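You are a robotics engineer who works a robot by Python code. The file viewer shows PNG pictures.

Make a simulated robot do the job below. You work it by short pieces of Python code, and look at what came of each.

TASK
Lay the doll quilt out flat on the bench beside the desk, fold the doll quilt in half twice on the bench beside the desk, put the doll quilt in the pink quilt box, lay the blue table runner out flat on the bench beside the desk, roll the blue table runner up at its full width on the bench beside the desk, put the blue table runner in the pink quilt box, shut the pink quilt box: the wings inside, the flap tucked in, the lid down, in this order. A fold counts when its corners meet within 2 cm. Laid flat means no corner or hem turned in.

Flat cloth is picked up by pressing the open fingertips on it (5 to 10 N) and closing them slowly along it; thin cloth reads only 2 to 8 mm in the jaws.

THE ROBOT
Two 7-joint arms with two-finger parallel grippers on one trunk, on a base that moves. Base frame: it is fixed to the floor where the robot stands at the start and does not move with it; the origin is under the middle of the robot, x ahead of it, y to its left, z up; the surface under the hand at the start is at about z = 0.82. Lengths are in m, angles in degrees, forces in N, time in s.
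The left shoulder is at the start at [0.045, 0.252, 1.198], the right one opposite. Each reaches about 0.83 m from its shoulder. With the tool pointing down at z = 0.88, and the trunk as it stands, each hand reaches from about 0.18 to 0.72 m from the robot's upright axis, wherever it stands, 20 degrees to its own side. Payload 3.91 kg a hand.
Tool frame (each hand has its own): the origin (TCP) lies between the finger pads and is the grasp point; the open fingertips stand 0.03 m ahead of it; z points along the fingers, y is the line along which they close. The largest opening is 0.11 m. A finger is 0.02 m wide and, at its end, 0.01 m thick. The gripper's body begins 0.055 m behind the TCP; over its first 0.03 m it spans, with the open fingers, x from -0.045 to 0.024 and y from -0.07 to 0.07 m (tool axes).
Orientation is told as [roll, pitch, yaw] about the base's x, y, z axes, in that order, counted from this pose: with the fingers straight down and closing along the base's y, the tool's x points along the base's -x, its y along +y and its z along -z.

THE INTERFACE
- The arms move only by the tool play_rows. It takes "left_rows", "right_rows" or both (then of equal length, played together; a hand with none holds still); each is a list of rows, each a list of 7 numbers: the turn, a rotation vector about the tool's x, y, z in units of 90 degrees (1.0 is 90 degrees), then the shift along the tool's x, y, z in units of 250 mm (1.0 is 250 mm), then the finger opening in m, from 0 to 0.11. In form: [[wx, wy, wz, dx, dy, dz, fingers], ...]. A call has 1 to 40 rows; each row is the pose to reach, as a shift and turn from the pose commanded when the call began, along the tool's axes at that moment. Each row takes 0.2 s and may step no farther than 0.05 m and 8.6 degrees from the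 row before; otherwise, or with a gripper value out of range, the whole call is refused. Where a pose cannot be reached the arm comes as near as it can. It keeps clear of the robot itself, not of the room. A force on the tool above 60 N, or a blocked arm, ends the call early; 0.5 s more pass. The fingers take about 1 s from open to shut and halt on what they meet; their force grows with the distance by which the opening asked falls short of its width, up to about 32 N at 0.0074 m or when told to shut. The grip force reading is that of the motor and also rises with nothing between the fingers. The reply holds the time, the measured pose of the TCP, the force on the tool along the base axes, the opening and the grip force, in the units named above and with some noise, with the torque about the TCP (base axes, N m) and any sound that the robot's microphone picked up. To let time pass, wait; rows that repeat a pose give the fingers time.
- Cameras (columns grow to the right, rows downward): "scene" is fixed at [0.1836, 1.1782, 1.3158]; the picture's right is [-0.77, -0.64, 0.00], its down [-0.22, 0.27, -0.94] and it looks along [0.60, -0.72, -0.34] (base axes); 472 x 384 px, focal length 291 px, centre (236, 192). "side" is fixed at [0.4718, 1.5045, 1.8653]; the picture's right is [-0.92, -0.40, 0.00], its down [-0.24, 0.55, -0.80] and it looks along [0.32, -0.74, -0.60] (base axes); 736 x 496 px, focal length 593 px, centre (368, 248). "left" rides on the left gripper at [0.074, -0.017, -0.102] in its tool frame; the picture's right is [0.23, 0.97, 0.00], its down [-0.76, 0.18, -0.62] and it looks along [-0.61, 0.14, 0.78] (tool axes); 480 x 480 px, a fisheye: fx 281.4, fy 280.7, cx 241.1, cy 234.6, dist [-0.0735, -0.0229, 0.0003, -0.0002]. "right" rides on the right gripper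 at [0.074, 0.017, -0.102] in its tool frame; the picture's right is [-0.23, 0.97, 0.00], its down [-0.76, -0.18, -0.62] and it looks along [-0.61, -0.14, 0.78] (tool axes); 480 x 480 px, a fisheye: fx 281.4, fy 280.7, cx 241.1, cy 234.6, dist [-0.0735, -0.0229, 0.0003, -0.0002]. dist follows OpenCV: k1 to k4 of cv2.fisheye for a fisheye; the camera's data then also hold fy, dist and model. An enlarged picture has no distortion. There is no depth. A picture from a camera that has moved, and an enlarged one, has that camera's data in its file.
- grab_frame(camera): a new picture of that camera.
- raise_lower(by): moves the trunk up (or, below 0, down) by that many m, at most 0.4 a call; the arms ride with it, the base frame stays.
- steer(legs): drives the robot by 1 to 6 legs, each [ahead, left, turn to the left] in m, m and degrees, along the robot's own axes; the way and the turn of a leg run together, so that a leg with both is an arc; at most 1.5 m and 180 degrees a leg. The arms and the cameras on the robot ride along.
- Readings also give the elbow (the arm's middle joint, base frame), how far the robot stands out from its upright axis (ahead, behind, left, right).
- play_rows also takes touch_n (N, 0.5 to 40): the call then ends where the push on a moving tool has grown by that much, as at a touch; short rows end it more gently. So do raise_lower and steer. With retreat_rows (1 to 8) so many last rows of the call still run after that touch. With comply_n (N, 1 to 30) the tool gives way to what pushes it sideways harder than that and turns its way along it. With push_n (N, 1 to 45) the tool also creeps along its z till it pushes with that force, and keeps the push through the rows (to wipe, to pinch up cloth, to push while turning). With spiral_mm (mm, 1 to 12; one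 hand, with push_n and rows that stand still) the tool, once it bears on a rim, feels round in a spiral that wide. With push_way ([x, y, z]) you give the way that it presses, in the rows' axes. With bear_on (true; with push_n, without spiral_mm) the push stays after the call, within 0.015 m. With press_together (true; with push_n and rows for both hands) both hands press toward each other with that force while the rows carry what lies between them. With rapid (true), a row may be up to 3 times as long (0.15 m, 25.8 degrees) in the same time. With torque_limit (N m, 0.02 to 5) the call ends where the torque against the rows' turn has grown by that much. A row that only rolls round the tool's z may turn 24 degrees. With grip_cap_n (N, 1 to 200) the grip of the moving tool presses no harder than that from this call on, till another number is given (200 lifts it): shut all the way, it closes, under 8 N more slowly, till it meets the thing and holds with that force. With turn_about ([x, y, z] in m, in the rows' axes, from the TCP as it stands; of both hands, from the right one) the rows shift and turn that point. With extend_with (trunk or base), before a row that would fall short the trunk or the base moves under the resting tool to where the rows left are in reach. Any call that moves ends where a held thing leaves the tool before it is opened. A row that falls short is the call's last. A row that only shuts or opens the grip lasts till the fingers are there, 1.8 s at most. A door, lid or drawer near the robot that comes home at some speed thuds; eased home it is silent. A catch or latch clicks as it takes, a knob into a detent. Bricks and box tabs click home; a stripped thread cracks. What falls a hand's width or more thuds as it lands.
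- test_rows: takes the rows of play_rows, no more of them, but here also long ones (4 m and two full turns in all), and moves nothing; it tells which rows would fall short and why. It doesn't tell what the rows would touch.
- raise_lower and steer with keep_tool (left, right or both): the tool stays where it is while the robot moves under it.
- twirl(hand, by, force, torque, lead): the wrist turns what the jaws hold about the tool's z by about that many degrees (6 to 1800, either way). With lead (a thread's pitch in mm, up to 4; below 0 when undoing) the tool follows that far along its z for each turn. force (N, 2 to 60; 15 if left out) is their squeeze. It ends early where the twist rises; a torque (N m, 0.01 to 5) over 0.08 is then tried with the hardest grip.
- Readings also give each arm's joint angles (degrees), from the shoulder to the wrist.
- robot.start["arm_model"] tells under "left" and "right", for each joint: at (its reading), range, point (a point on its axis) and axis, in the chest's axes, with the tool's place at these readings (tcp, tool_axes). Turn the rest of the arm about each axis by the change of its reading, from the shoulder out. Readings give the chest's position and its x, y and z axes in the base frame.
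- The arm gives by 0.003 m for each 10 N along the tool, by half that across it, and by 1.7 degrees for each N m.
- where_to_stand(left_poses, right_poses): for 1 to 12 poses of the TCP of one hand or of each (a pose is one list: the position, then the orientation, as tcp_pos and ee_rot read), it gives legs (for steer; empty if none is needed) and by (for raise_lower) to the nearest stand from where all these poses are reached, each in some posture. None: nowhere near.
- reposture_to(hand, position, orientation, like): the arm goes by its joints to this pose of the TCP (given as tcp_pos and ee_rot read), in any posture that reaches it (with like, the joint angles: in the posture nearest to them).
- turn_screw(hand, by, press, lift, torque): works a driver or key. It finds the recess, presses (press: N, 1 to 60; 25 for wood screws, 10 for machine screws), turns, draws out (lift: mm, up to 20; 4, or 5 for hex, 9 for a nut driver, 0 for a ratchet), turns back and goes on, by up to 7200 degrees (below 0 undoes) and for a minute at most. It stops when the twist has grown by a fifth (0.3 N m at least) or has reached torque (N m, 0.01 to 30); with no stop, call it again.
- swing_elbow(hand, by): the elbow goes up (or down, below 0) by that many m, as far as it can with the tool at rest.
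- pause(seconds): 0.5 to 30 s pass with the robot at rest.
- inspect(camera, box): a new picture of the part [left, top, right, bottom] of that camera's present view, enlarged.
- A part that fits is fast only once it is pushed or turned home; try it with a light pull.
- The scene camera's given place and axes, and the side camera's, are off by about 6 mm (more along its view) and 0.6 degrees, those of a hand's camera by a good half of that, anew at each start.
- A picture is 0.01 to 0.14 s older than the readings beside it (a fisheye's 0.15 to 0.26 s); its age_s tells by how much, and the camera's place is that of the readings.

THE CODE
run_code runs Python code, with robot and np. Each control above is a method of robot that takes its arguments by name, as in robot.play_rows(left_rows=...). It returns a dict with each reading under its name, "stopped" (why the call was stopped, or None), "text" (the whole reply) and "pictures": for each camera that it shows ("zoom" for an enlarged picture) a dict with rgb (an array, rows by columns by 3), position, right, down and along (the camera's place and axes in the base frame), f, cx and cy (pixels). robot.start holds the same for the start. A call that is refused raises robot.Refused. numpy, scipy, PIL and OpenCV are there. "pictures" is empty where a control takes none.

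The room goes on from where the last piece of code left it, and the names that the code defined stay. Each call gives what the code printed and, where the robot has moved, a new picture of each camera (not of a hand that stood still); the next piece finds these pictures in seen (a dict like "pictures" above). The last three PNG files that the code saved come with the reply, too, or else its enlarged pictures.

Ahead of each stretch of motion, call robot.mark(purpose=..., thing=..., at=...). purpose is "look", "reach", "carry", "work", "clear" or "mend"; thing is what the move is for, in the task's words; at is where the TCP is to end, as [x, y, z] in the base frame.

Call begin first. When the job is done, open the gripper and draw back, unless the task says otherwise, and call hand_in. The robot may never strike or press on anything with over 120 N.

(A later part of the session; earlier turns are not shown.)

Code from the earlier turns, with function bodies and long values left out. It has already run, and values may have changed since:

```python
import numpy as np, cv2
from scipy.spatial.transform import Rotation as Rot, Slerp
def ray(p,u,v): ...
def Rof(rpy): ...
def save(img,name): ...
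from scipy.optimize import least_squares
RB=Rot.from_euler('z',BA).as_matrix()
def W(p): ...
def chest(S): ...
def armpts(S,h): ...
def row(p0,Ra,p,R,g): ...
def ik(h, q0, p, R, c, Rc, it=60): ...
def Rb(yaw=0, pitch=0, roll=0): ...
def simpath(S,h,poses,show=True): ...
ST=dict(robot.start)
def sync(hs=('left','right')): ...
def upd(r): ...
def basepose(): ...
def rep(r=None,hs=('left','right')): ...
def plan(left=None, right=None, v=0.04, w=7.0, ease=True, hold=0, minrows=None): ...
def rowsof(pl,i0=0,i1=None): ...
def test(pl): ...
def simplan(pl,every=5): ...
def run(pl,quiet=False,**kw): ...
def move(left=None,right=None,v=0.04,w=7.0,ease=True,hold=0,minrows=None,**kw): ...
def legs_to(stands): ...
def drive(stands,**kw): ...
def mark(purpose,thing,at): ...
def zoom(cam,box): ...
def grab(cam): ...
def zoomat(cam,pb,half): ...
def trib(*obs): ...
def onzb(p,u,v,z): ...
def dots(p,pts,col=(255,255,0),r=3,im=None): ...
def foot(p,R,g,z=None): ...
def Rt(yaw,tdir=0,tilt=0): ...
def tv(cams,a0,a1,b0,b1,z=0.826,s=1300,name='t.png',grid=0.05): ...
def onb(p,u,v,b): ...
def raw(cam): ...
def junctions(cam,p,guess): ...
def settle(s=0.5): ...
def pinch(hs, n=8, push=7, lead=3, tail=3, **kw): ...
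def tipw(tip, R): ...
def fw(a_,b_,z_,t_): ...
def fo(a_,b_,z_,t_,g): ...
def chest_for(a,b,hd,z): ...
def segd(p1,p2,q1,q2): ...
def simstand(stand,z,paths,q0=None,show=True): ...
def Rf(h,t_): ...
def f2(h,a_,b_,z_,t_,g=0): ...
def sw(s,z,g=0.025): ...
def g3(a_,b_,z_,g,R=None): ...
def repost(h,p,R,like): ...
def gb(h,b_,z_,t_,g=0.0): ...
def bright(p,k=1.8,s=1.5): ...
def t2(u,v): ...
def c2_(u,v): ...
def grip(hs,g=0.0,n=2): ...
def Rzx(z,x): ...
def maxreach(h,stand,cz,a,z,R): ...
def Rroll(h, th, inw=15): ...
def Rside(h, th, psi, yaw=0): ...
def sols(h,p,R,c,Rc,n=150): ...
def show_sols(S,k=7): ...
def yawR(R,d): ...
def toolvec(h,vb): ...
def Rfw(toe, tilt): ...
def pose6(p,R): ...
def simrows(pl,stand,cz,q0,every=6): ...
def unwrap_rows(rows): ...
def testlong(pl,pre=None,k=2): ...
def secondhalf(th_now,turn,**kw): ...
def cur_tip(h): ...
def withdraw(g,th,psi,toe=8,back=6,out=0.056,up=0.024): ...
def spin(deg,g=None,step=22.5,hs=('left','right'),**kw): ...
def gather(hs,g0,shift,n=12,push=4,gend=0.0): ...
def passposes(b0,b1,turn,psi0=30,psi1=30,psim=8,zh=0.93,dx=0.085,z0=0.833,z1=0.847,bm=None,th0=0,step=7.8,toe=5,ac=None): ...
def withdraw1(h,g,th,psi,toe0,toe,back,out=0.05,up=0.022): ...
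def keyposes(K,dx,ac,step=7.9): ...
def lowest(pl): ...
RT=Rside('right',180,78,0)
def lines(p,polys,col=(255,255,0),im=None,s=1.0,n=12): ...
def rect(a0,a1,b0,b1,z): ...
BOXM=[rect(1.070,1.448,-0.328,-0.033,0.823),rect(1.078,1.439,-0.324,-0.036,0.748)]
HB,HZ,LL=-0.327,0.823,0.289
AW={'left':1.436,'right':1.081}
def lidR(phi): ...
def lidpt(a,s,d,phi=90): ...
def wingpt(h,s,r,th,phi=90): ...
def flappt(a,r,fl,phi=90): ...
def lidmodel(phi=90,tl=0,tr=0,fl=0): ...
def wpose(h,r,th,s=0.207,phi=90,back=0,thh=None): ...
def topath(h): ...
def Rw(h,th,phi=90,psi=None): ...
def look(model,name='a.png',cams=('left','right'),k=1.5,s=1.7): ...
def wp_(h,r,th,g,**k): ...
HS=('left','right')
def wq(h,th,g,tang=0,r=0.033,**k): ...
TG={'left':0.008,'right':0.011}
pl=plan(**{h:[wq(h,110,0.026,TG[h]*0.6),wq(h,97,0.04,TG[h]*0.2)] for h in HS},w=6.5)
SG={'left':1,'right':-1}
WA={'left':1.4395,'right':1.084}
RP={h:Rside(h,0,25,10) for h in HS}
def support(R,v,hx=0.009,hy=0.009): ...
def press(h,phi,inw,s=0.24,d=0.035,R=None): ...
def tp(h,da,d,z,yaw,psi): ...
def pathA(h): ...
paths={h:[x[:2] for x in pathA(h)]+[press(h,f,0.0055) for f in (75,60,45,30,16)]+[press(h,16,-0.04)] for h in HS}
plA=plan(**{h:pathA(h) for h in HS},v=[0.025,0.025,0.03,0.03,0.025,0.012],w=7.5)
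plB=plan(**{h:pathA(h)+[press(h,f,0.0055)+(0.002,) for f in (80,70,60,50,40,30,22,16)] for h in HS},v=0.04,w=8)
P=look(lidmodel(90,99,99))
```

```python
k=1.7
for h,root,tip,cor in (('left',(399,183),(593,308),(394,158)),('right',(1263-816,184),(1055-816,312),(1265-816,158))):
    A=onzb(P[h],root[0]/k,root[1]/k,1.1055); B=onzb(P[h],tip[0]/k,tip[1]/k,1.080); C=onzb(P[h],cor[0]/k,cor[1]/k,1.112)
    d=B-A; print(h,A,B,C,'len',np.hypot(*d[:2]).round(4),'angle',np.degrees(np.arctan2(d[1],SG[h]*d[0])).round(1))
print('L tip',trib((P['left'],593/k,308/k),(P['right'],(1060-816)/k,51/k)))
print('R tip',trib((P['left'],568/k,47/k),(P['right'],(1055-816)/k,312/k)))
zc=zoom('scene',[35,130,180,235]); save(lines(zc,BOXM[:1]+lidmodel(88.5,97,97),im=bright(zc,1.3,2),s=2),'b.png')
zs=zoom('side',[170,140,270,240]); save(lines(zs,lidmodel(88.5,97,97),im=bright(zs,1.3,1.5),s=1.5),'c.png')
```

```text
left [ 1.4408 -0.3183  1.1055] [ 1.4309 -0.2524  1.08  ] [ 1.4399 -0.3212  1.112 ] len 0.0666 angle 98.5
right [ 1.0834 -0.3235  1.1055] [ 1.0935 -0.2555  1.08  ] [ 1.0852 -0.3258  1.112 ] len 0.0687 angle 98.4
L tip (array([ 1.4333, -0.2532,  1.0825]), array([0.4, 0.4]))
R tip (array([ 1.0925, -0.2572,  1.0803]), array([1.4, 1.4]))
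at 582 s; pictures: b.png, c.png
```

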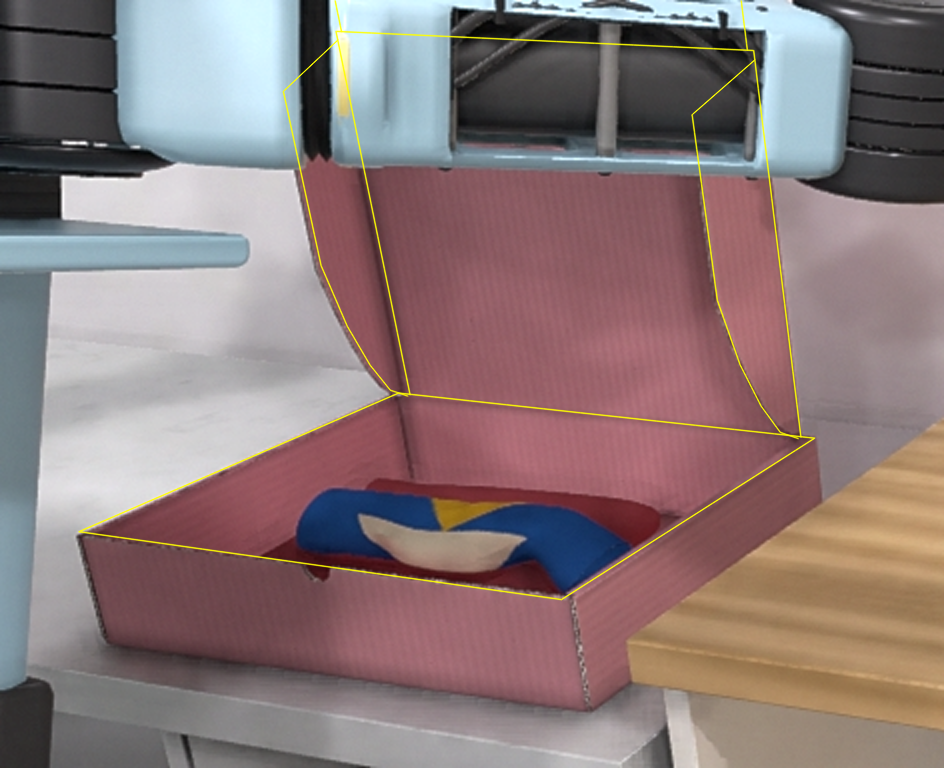

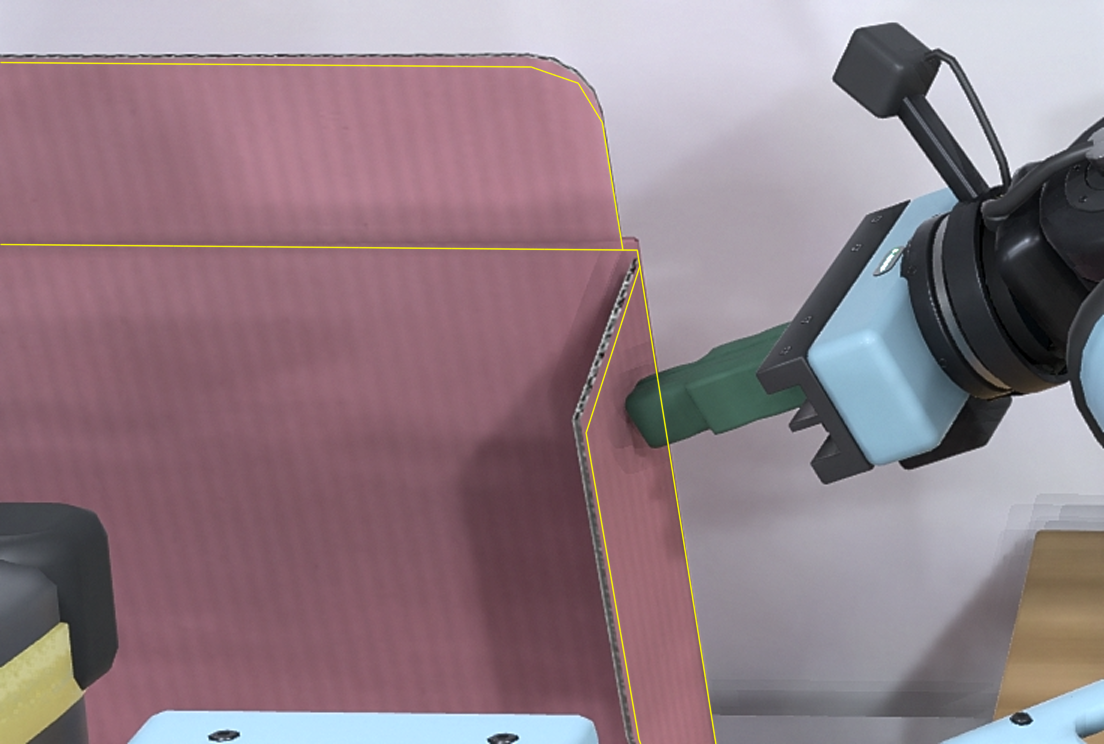

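```python
def pressk(h,phi,inw):
    p,R=press(h,phi,inw); return p+np.array([-0.003*np.cos(np.radians(phi)),0.001,0]),R
mark('work','lid of the pink quilt box',pressk('left',16,0.0055)[0])
pl=plan(**{h:[pressk(h,f,0.0052)+(0.002,) for f in (82,74,66,58,50,42,34,28,22,16)] for h in HS},v=0.022)
if test(pl):
    r=run(pl)
    P=look(lidmodel(15,97,97))
    zc=zoom('scene',[35,130,180,235]); save(lines(zc,BOXM[:1],im=bright(zc,1.3,2),s=2),'b.png')
```

```text
17 rows: every row is in reach
  >> left joints allow a turn about the tool's z of [90.0, -320.0]
  >> right joints allow a turn about the tool's z of [320.0, -90.0]
  >> stops so far 1
t 585.2 base [  1.265   0.309 -90.058] chest [1.2644, 1.0345, 1.2103] out [0.444, 0.28, 0.616, 0.616]
  left p [ 1.4639 -0.0882  0.8605] z [-0.89 -0.15 -0.42] y [-0.17  0.99  0.  ] F [ 2.4 -0.4 -0.2] w 0.0001 gf 22.6 elb [1.81 0.15 1.08] q [ 57  66 -74 106 -40  33 -96]
  right p [ 1.0531 -0.0895  0.8599] z [ 0.89 -0.16 -0.42] y [-0.18 -0.98 -0.  ] F [-3.2 -0.6  0.4] w 0.0 gf 22.9 elb [0.72 0.15 1.09] q [  60   66  -78  105  -35   32 -100]
   (17 rows, wall 43s)
at 585 s; pictures: scene, right, left, side, a.png, b.png
```

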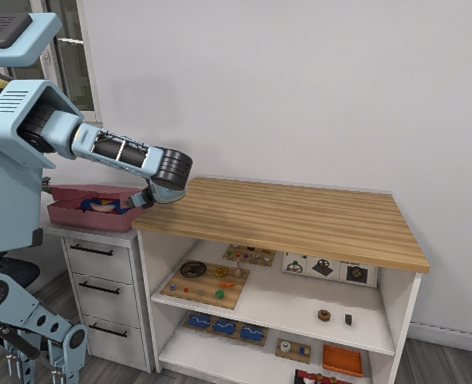

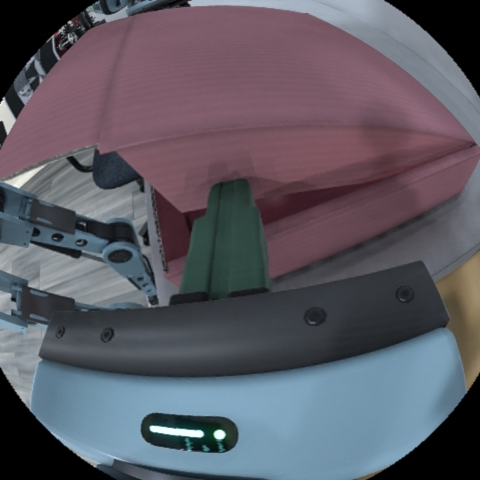

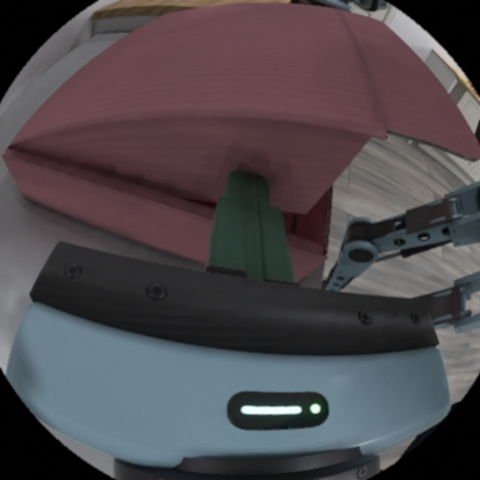

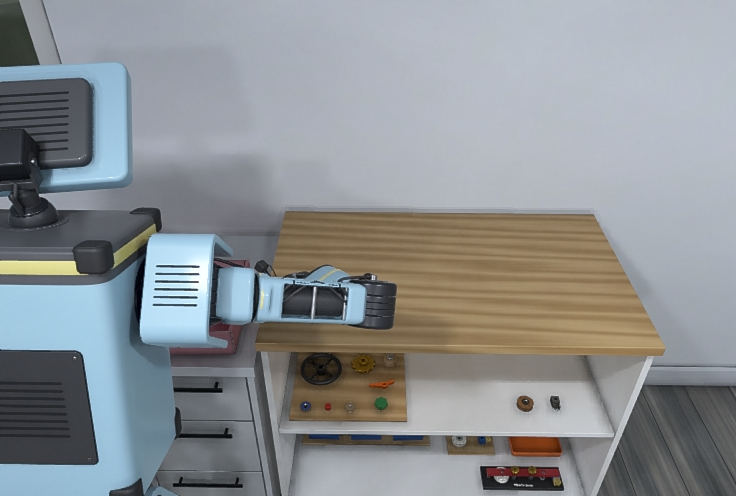

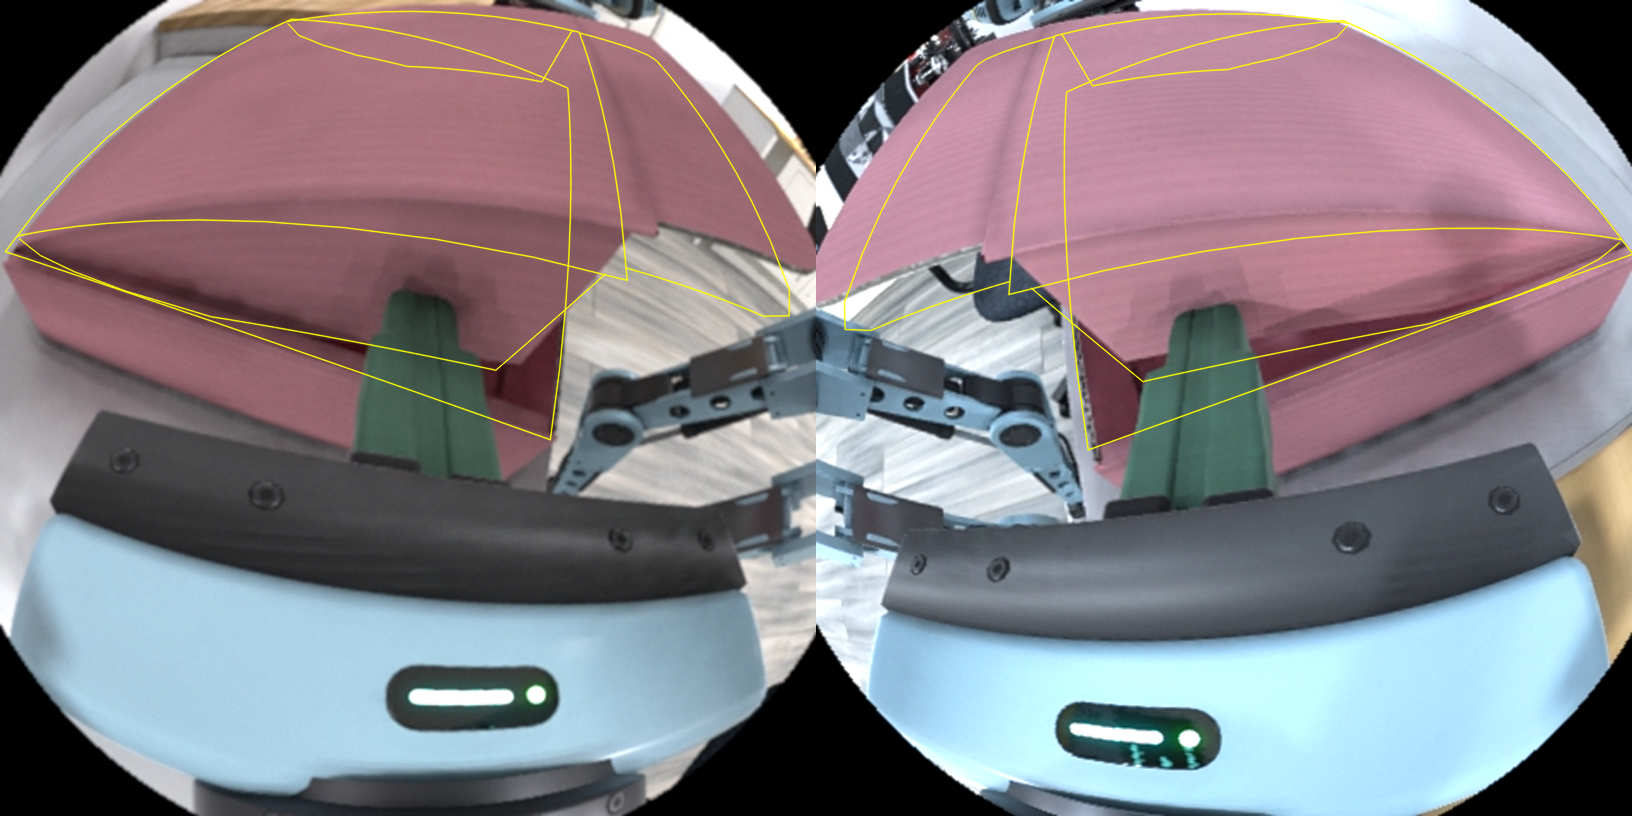

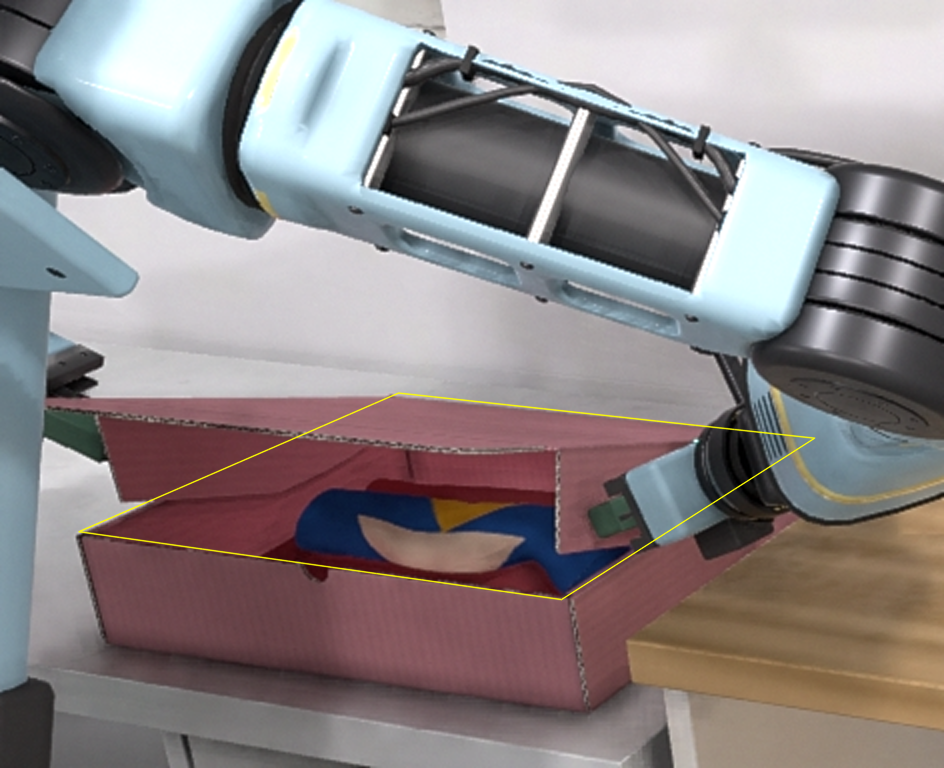

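```python
mark('clear','wings of the pink quilt box',pressk('left',16,-0.022)[0])
pl=plan(**{h:[pressk(h,16,-0.006)+(0.002,),pressk(h,16,-0.022)+(0.002,)] for h in HS},v=[0.004,0.008],ease=False)
r=run(pl)
P=look(lidmodel(18,89,89))
zc=zoom('scene',[35,150,165,235]); save(lines(zc,BOXM[:1]+lidmodel(18,89,89),im=bright(zc,1.3,2),s=2),'b.png')
```

```text
>> left joints allow a turn about the tool's z of [80.0, -320.0]
  >> right joints allow a turn about the tool's z of [320.0, -80.0]
  >> stops so far 1
t 586.7 base [  1.265   0.309 -90.058] chest [1.2644, 1.0347, 1.2103] out [0.444, 0.28, 0.621, 0.622]
  left p [ 1.49   -0.089   0.8601] z [-0.89 -0.15 -0.43] y [-0.17  0.99  0.  ] F [ 0.  -0.2  0. ] w 0.0001 gf 22.8 elb [1.82 0.16 1.09] q [ 55  68 -71 104 -37  37 -99]
  right p [ 1.0283 -0.0892  0.8594] z [ 0.89 -0.16 -0.42] y [-0.18 -0.98 -0.  ] F [-0.1 -0.2 -0.4] w 0.0 gf 22.8 elb [0.71 0.17 1.09] q [  58   69  -76  103  -32   36 -103]
   (5 rows, wall 13s)
at 587 s; pictures: scene, right, left, side, a.png, b.png
```

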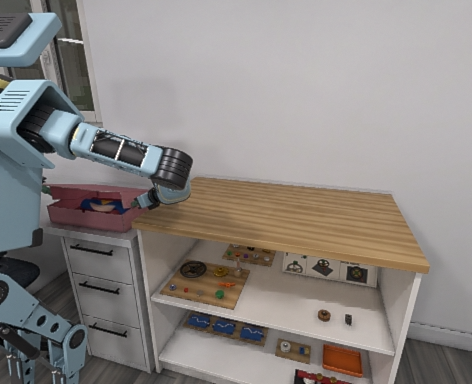

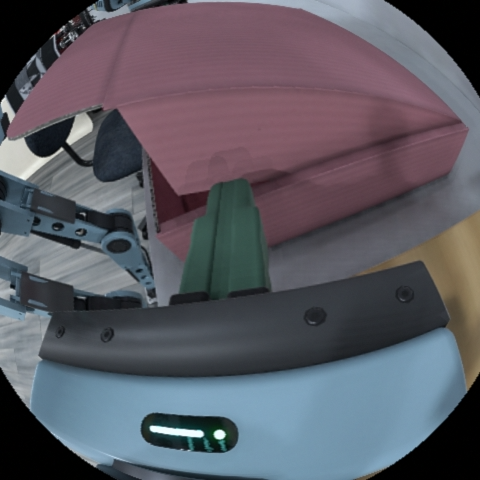

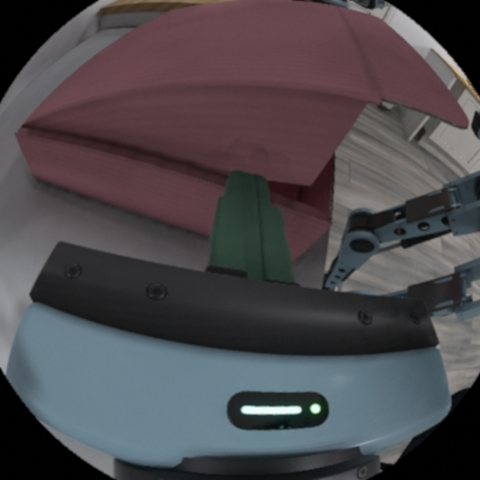

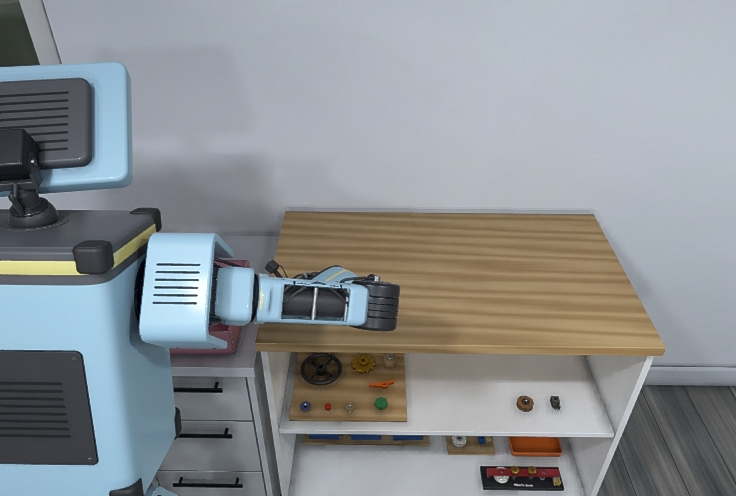

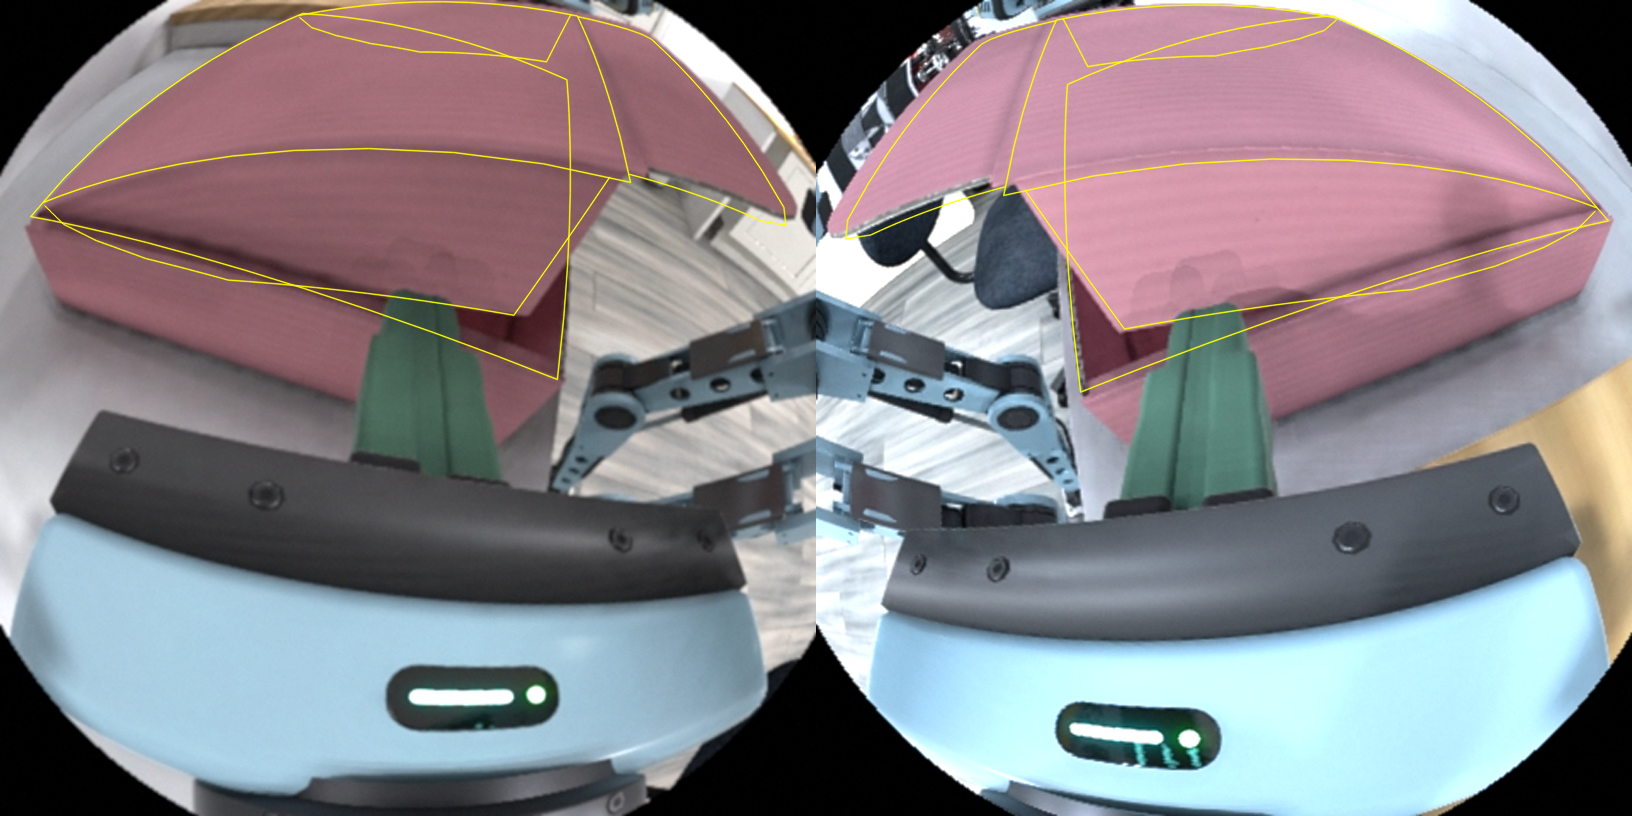

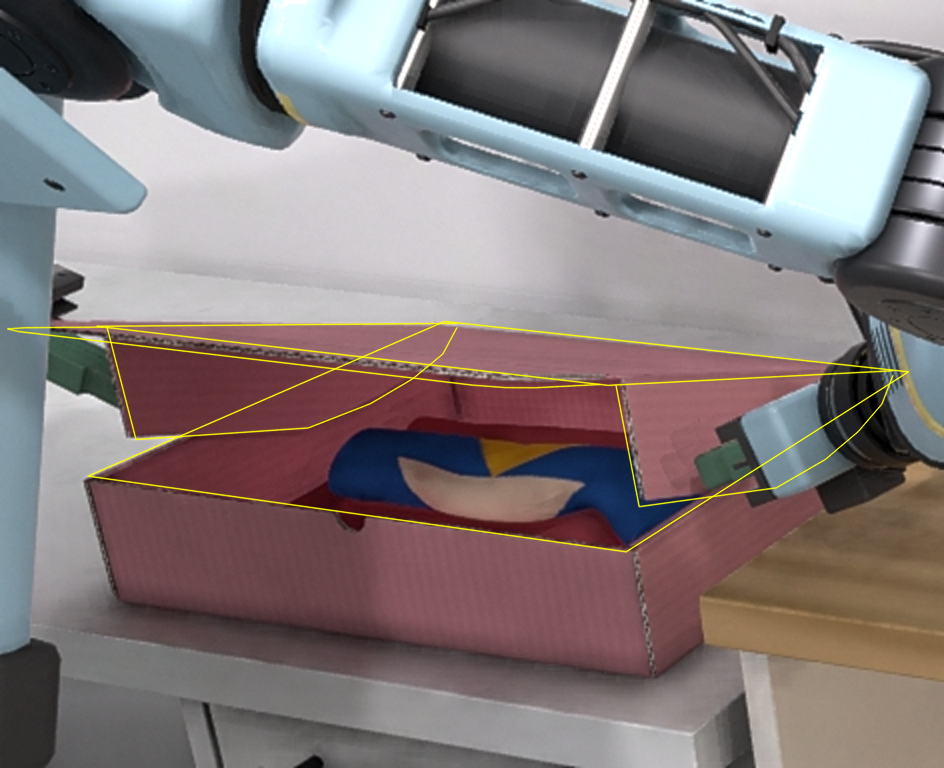

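```python
AM_=1.259; BM=-0.18
def boxT(x,p):
    p=np.array(p,float)-[AM_,BM,0]; return Rot.from_euler('z',x[2],degrees=True).apply(p)+[AM_+x[0],BM+x[1],0]
def mpts(x):
    da,db,yaw,phi,L,hw,hd,zt,hb=x
    def lp(a,s,d): return np.array([a,BM-hd+hb,zt])+lidR(phi)@np.array([0,d,s])
    return {k:boxT(x,v) for k,v in dict(BL=(AM_+hw,BM-hd,zt),FL=(AM_+hw,BM+hd,zt),BR=(AM_-hw,BM-hd,zt),FR=(AM_-hw,BM+hd,zt),BLb=(AM_+hw,BM-hd,0.745),BRb=(AM_-hw,BM-hd,0.745),FRb=(AM_-hw,BM+hd,0.745),FLb=(AM_+hw,BM+hd,0.745),
      wtL=lp(AM_+0.1795,L-0.031,0.069),wtR=lp(AM_-0.1795,L-0.031,0.069),wrL=lp(AM_+0.178,L-0.008,0),wrR=lp(AM_-0.178,L-0.008,0),lcL=lp(AM_+0.1775,L,0),lcR=lp(AM_-0.1775,L,0)).items()}
OBS=[(P['left'],1.7,0,dict(BL=(27,227),FL=(563,378),wtL=(521,318),wrL=(617,180),lcL=(648,179),BLb=(58,300))),
     (P['right'],1.7,816,dict(BR=(1612,219),FR=(1080,397),wtR=(1118,333),wrR=(1013,186),lcR=(990,189),BRb=(1579,295))),
     (zc,2,0,dict(FL=(86,481),FR=(634,550),FRb=(652,677),FLb=(118,597),wtR=(644,504),wtL=(132,438),lcR=(620,380)))]
def resid(x,show=False):
    M=mpts(x); out=[]
    for p,s,o,D in OBS:
        for k_,(u,v) in D.items():
            oo,d=ray(p,(u-o+.5)/s-.5,(v+.5)/s-.5); X=W(M[k_])-oo; e=X-d*(X@d); out+=list(e)
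            if show: print(k_,(e@RB*1000).round(1),end='; ')
    return np.array(out)
x0=np.array([0,0,0.5,18,0.29,0.189,0.1475,0.823,0.0015])
sol=least_squares(lambda x:np.r_[resid(x),(x-x0)[[8]]*2],x0,x_scale=[.01,.01,1,1,.01,.01,.01,.01,.01]); XF=sol.x
print(XF.round(4)); resid(XF,True); print(); print({k:v.round(4) for k,v in mpts(XF).items()})
zl=zoom('left',[280,50,480,250]); save(bright(zl,1.7,2),'a.png')
```

```text
[-0.0005 -0.0016  0.754  18.3142  0.2945  0.1906  0.1494  0.8223  0.0015]
BL [-2.2 -1.1  3.2]; FL [ 1.   0.5 -0.5]; wtL [-1.4  1.8  1.8]; wrL [-0.8  0.4  1.9]; lcL [ 0.2 -0.4 -0.9]; BLb [-3.4  0.4  1.1]; BR [-0.3  0.5 -1. ]; FR [-1.1 -1.8 -1.5]; wtR [ 0.6 -1.7  0. ]; wrR [ 0.  -3.1 -2.2]; lcR [-0.3 -1.9 -2.4]; BRb [ 0.1 -0.1  0.1]; FL [0.8 0.2 1.3]; FR [-0.3  0.4 -1.1]; FRb [-0.8 -0.5 -0.2]; FLb [1.5 1.2 1.1]; wtR [1.1 0.5 0.8]; wtL [1.1 1.3 0.2]; lcR [4.1 3.3 0.3]; 
{'BL': array([ 1.4511, -0.3285,  0.8223]), 'FL': array([ 1.4472, -0.0297,  0.8223]), 'BR': array([ 1.0699, -0.3335,  0.8223]), 'FR': array([ 1.0659, -0.0347,  0.8223]), 'BLb': array([ 1.4511, -0.3285,  0.745 ]), 'BRb': array([ 1.0699, -0.3335,  0.745 ]), 'FRb': array([ 1.0659, -0.0347,  0.745 ]), 'FLb': array([ 1.4472, -0.0297,  0.745 ]), 'wtL': array([ 1.4364, -0.0554,  0.8396]), 'wtR': array([ 1.0774, -0.0601,  0.8396]), 'wrL': array([ 1.4349, -0.0553,  0.9123]), 'wrR': array([ 1.0789, -0.0599,  0.9123]), 'lcL': array([ 1.4343, -0.0477,  0.9148]), 'lcR': array([ 1.0793, -0.0523,  0.9148])}
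at 587 s; pictures: a.png
```

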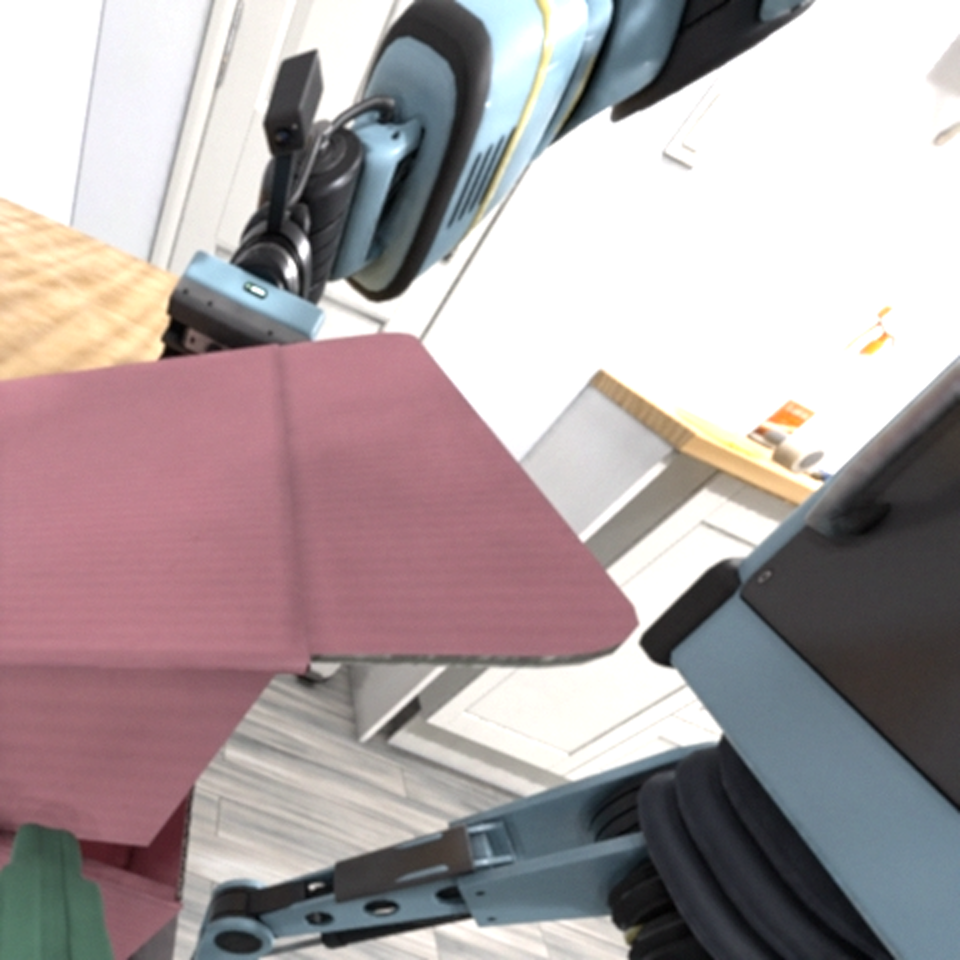

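```python
zf=zoom('left',[190,155,310,275]); save(bright(zf,2.2,2),'a.png')
def toolpt(h,p,u,v,x=0.01):
    o,d=ray(p,u,v); R=Rof(ST[h+'_ee_rot']); o=R.T@(o-ST[h+'_tcp_pos']); d=R.T@d
    return (o+d*(x-o[0])/d[0]).round(4)
# synthetic right cameras from earlier tool poses, to place the chair's backrest
pr=grab('right'); R0_=Rof(ST['right_ee_rot']); t0_=np.array(ST['right_tcp_pos'])
def syn(pb,R):
    q=dict(pr); M=R@R0_.T; q['position']=W(pb)+M@(np.array(pr['position'])-t0_)
    for k_ in ('right','down','along'): q[k_]=M@np.array(pr[k_])
    return q
c1=syn([0.9587,-0.3265,1.0978],Rside('right',0,38)); c2=syn([1.0555,-0.2964,1.067],RP['right']); c3=syn([1.1778,-0.1104,0.9436],RT)
print('backrest centre',trib((c1,60,99),(c2,42,179),(c3,447,258)))
print('backrest far end',trib((c1,74,63),(c2,52,137),(c3,458,214)))
```

```text
backrest centre (array([1.9294, 0.544 , 0.6133]), array([9.6, 1.2, 8.8]))
backrest far end (array([ 0.63  , -0.5456,  1.3469]), array([ 7.1, 12.5,  5.8]))
at 587 s; pictures: a.png
```

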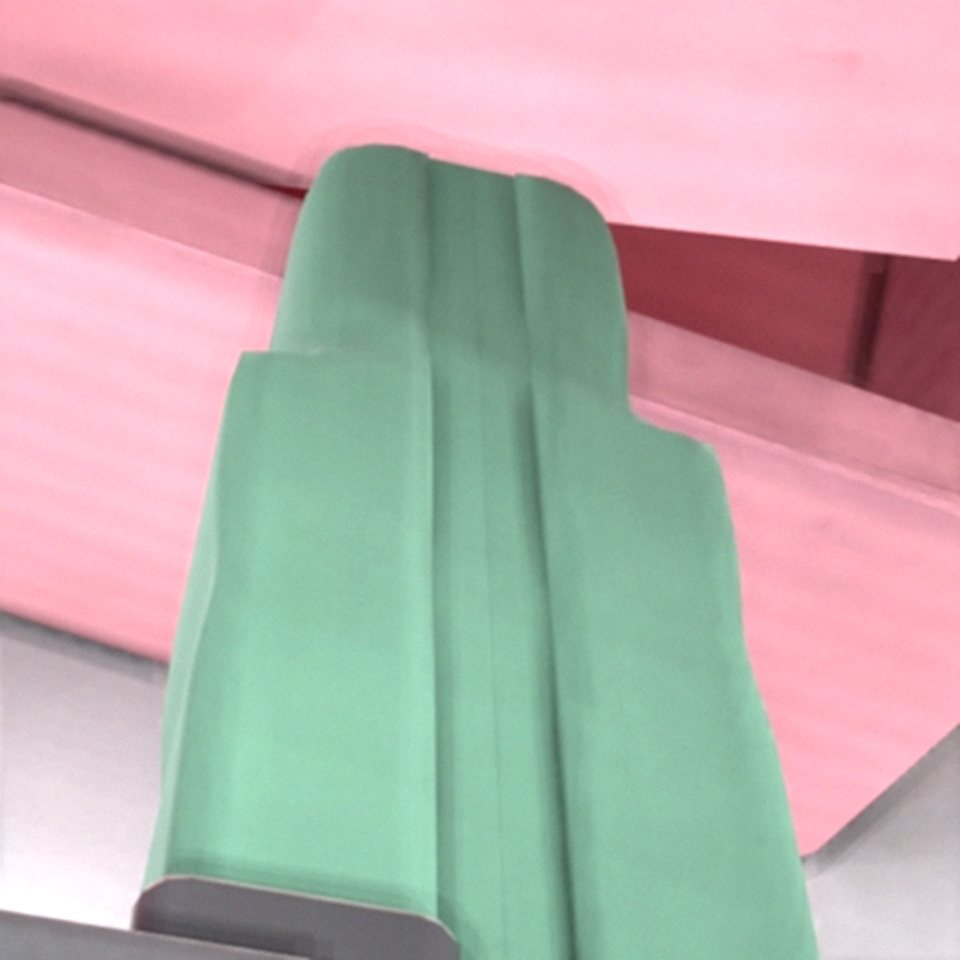

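```python
for nm,(u,v) in dict(tip=(475,166),tipL=(335,160),thinL=(272,350),stepL=(240,353),thinR=(632,414),stepR=(716,450),rootL=(165,870),rootR=(815,950),seam=(490,700)).items(): print(nm,toolpt('left',zf,u/2,v/2))
```

```text
tip [ 0.01   -0.0007  0.0289]
tipL [ 0.01   -0.0104  0.0252]
thinL [ 0.01   -0.0133 -0.0004]
stepL [ 0.01   -0.015  -0.0014]
thinR [0.01   0.0082 0.0007]
stepR [ 0.01    0.0132 -0.0014]
rootL [ 0.01   -0.0154 -0.0428]
rootR [ 0.01    0.0133 -0.041 ]
seam [ 0.01   -0.0011 -0.028 ]
at 587 s; pictures: none, as the robot has not moved
```

```python
HB,HZ,LL=-0.3273,0.8223,0.2935
YAWB=0.75
def fpose(fl,phi,a=1.411,r=0.049,n=0.0):
    R=yawR(Rside('left',phi+90-fl,0),YAWB); t=np.radians(fl)
    p=lidpt(a,LL+r*np.cos(t)+n*np.sin(t),r*np.sin(t)-n*np.cos(t),phi)   # n: toward the flap's outer face
    return tipw(p,R),R
def mid(tip,th,psi,toe):
    R=Rside('left',th,psi,toe); return tipw(tip,R),R
PH=18.3
ap=[mid((1.475,-0.055,0.885),45,14,6)+(0.015,),mid((1.47,-0.012,0.922),90,4,2)+(0.03,),fpose(0,PH,1.445)+(0.03,)]
rest=[fpose(0,PH)]+[fpose(f,PH) for f in (25,50,75,99)]+[fpose(99,12.3),fpose(96,12.3,1.46)]
res=simstand(basepose(),1.21,{'left':[x[:2] for x in ap]+rest})
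full=plan(left=ap+[x+(0.01,) for x in rest],v=0.04,w=8); test(full)
pl=plan(left=ap,v=0.03,w=7.8)
if test(pl):
    mark('reach','flap of the pink quilt box',fpose(0,PH)[0])
    r=run(pl)
```

```text
left [ 1.504 -0.052  0.892] q [ 53  72 -73 105 -17  45 -74] err 0.000 0.0 elb [1.83 0.19 1.1 ] wr [ 1.69 -0.03  0.94]
  left [ 1.5   -0.011  0.924] q [ 55  76 -79 110  -5  53 -40] err 0.000 0.0 elb [1.83 0.2  1.12] wr [ 1.69 -0.    0.94]
  left [ 1.475 -0.002  0.93 ] q [ 56  74 -82 112  -2  52 -25] err 0.000 0.0 elb [1.83 0.19 1.11] wr [1.66 0.   0.93]
  left [ 1.441 -0.002  0.93 ] q [ 56  70 -82 114  -3  46 -25] err 0.000 0.0 elb [1.82 0.18 1.1 ] wr [1.63 0.   0.93]
  left [1.441 0.    0.909] q [ 50  68 -77 111  -6  47 -50] err 0.000 0.0 elb [1.82 0.18 1.08] wr [1.63 0.   0.91]
  left [ 1.441 -0.007  0.889] q [ 46  65 -72 106  -9  49 -73] err 0.000 0.0 elb [1.81 0.18 1.06] wr [ 1.63 -0.    0.89]
  left [ 1.441 -0.021  0.874] q [ 42  61 -67 101 -13  52 -95] err 0.000 0.0 elb [1.8  0.18 1.04] wr [ 1.63 -0.02  0.87]
  left [ 1.441 -0.04   0.866] q [  40   58  -62   97  -17   54 -115] err 0.000 0.0 elb [1.78 0.18 1.02] wr [ 1.63 -0.04  0.87]
  left [ 1.441 -0.037  0.836] q [  38   54  -61   92  -19   57 -123] err 0.000 0.0 elb [1.77 0.18 1.  ] wr [ 1.63 -0.03  0.84]
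  left [ 1.49  -0.035  0.836] q [  37   58  -60   88  -16   64 -122] err 0.000 0.0 elb [1.79 0.19 1.02] wr [ 1.68 -0.03  0.84]
31 rows: every row is in reach
17 rows: every row is in reach
  >> left joints allow a turn about the tool's z of [200.0, -210.0]
  >> stops so far 1
t 590.7 base [  1.265   0.309 -90.058] chest [1.264, 1.0349, 1.2092] out [0.444, 0.28, 0.634, 0.622]
  left p [ 1.4742 -0.0014  0.9302] z [-1.   -0.01 -0.  ] y [ 0.   -0.31  0.95] F [0.2 0.7 0.9] w 0.0303 gf 0.1 elb [1.83 0.19 1.11] q [ 57  75 -84 112  -1  52 -26]
   (17 rows, wall 7s)
at 591 s; pictures: scene, left, side
```

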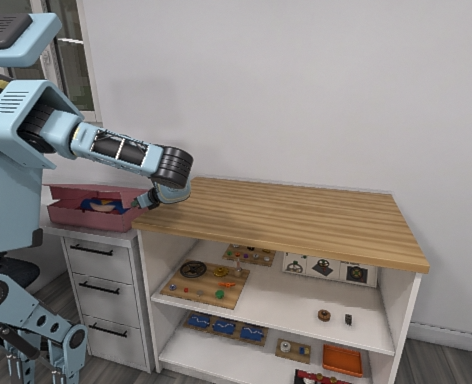

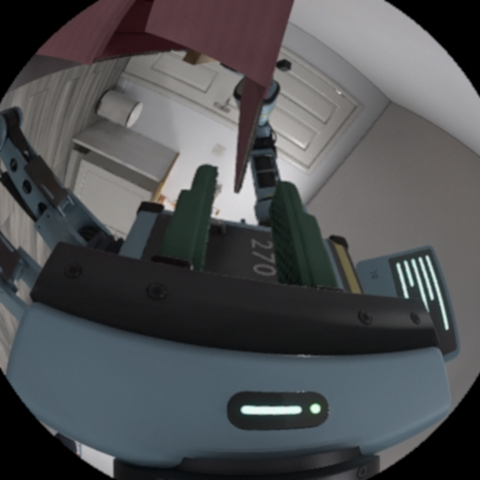

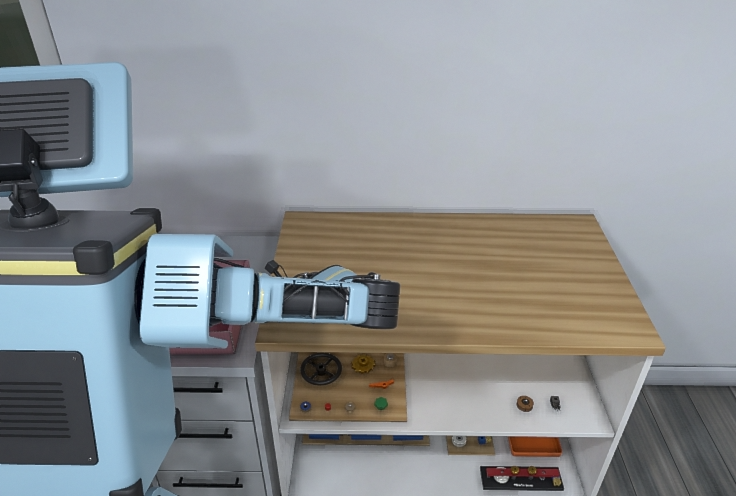

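```python
Pold=P
def lidmodel(phi=90,tl=0,tr=0,fl=0,dx=(0,0,0)):
    def T(p): return np.array(p)+[-0.0005,0,0]+np.array([-(p[1]+0.18),(p[0]-1.42),0])*np.radians(YAWB)+dx
    WO2=[(0,0.003),(0.012,0.022),(0.039,0.039),(0.076,0.055),(0.128,0.069),(LL-0.031,0.069),(LL-0.007,0)]
    M=[[lidpt(AW['left'],0,0,phi),lidpt(AW['left'],LL,0,phi),lidpt(AW['right'],LL,0,phi),lidpt(AW['right'],0,0,phi)]]
    M+=[[wingpt('left',s,r,tl,phi) for s,r in WO2],[wingpt('right',s,r,tr,phi) for s,r in WO2]]
    M+=[[flappt(a,r,fl,phi) for a,r in ((1.431,0),(1.431,0.05),(1.425,0.065),(1.41,0.071),(1.107,0.071),(1.092,0.065),(1.086,0.05),(1.086,0))]]
    return [[T(p) for p in m] for m in M]
MB=mpts(XF); BOXM=[[MB[k_] for k_ in ('BL','FL','FR','BR','BL')]]
z2=zoom('left',[150,10,350,210]); save(lines(z2,BOXM+lidmodel(PH,89,89),im=bright(z2,2,2),s=2),'a.png')
```

```text
at 591 s; pictures: a.png
```

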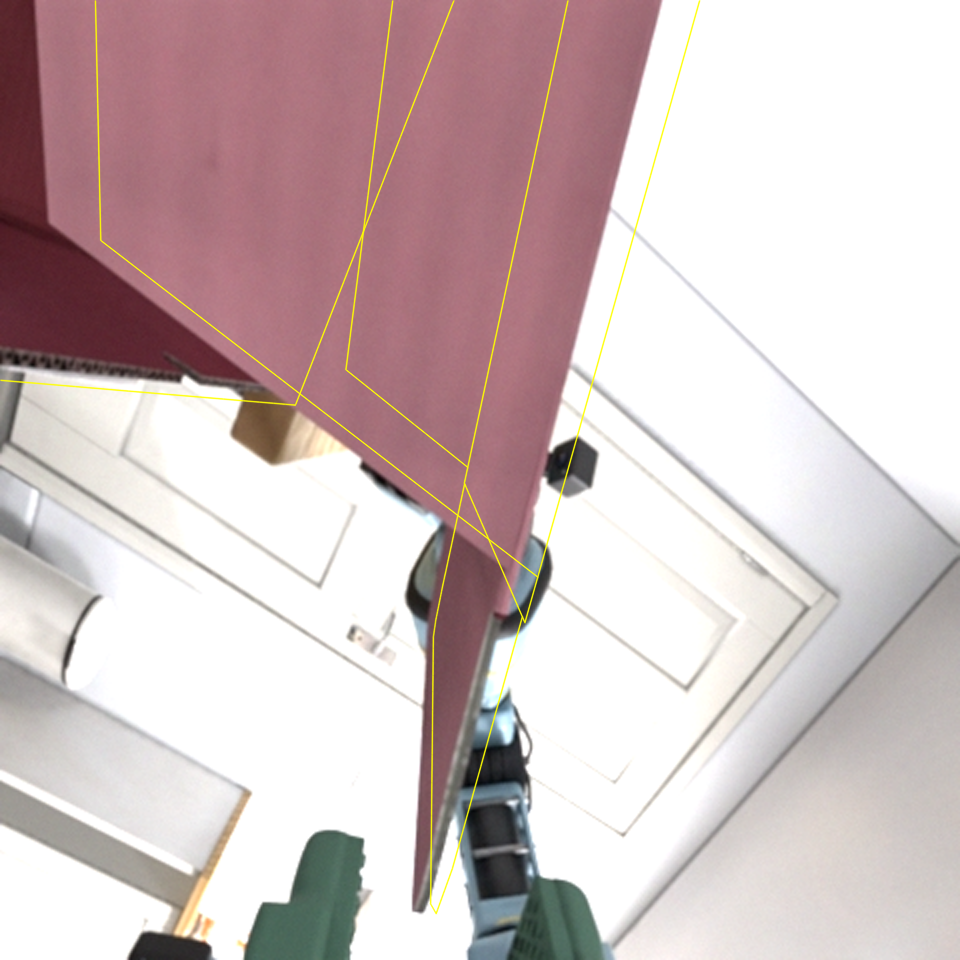

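```python
def lidco(p,phi=PH): q=lidR(phi).T@(np.array(p)-[0,HB,HZ]); return 'a %.4f s %.4f d %.4f'%(q[0],q[2],q[1])
for nm,u1,u2 in (('lid corner',(502,613),(308,669)),('wing tip',(49,222),(148,845)),('wing root',(508,565),(274,674)),('flap root',(497,617),(311,659)),('flap tip',(419,910),(638,622))):
    X,e=trib((z2,u1[0]/2,u1[1]/2),(zl,u2[0]/2,u2[1]/2)); print(nm,X,e,lidco(X))
```

```text
lid corner [ 1.4263 -0.0456  0.9124] [1.4 1.4] a 1.4263 s 0.2957 d 0.0029
wing tip [ 1.4303 -0.053   0.8317] [1.1 1.1] a 1.4303 s 0.2634 d 0.0772
wing root [ 1.4271 -0.0525  0.9087] [1.1 1.1] a 1.4271 s 0.2880 d 0.0043
flap root [ 1.4211 -0.0443  0.9126] [1.1 1.1] a 1.4211 s 0.2970 d 0.0031
flap tip [1.4015 0.0259 0.938 ] [1.5 1.5] a 1.4015 s 0.3717 d 0.0011
at 591 s; pictures: none, as the robot has not moved
```

```python
PH=17.95
pl=plan(left=[fpose(0,PH,1.42)+(0.022,),fpose(0,PH)+(0.012,),fpose(0,PH,1.4105)+(0.0,)],v=0.012,minrows=[2,2,2],ease=False,hold=1)
r=run(pl); print(ST['left_moment'])
z3=zoom('left',[130,20,370,260]); save(lines(z3,BOXM+lidmodel(PH,89,89),im=bright(z3,2,2),s=2),'a.png')
```

```text
>> left joints allow a turn about the tool's z of [200.0, -230.0]
  >> stops so far 1
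t 592.7 base [  1.265   0.309 -90.058] chest [1.2639, 1.0348, 1.2092] out [0.444, 0.28, 0.627, 0.622]
  left p [ 1.4404 -0.0012  0.9294] z [-1.   -0.01 -0.  ] y [ 0.   -0.31  0.95] F [-0.1 -0.6 -0.4] w 0.0021 gf 32.1 elb [1.82 0.18 1.1 ] q [ 57  71 -83 115  -2  46 -26]
   (8 rows, wall 8s)
[-0.01, -0.1, -0.06]
at 593 s; pictures: scene, left, side, a.png
```

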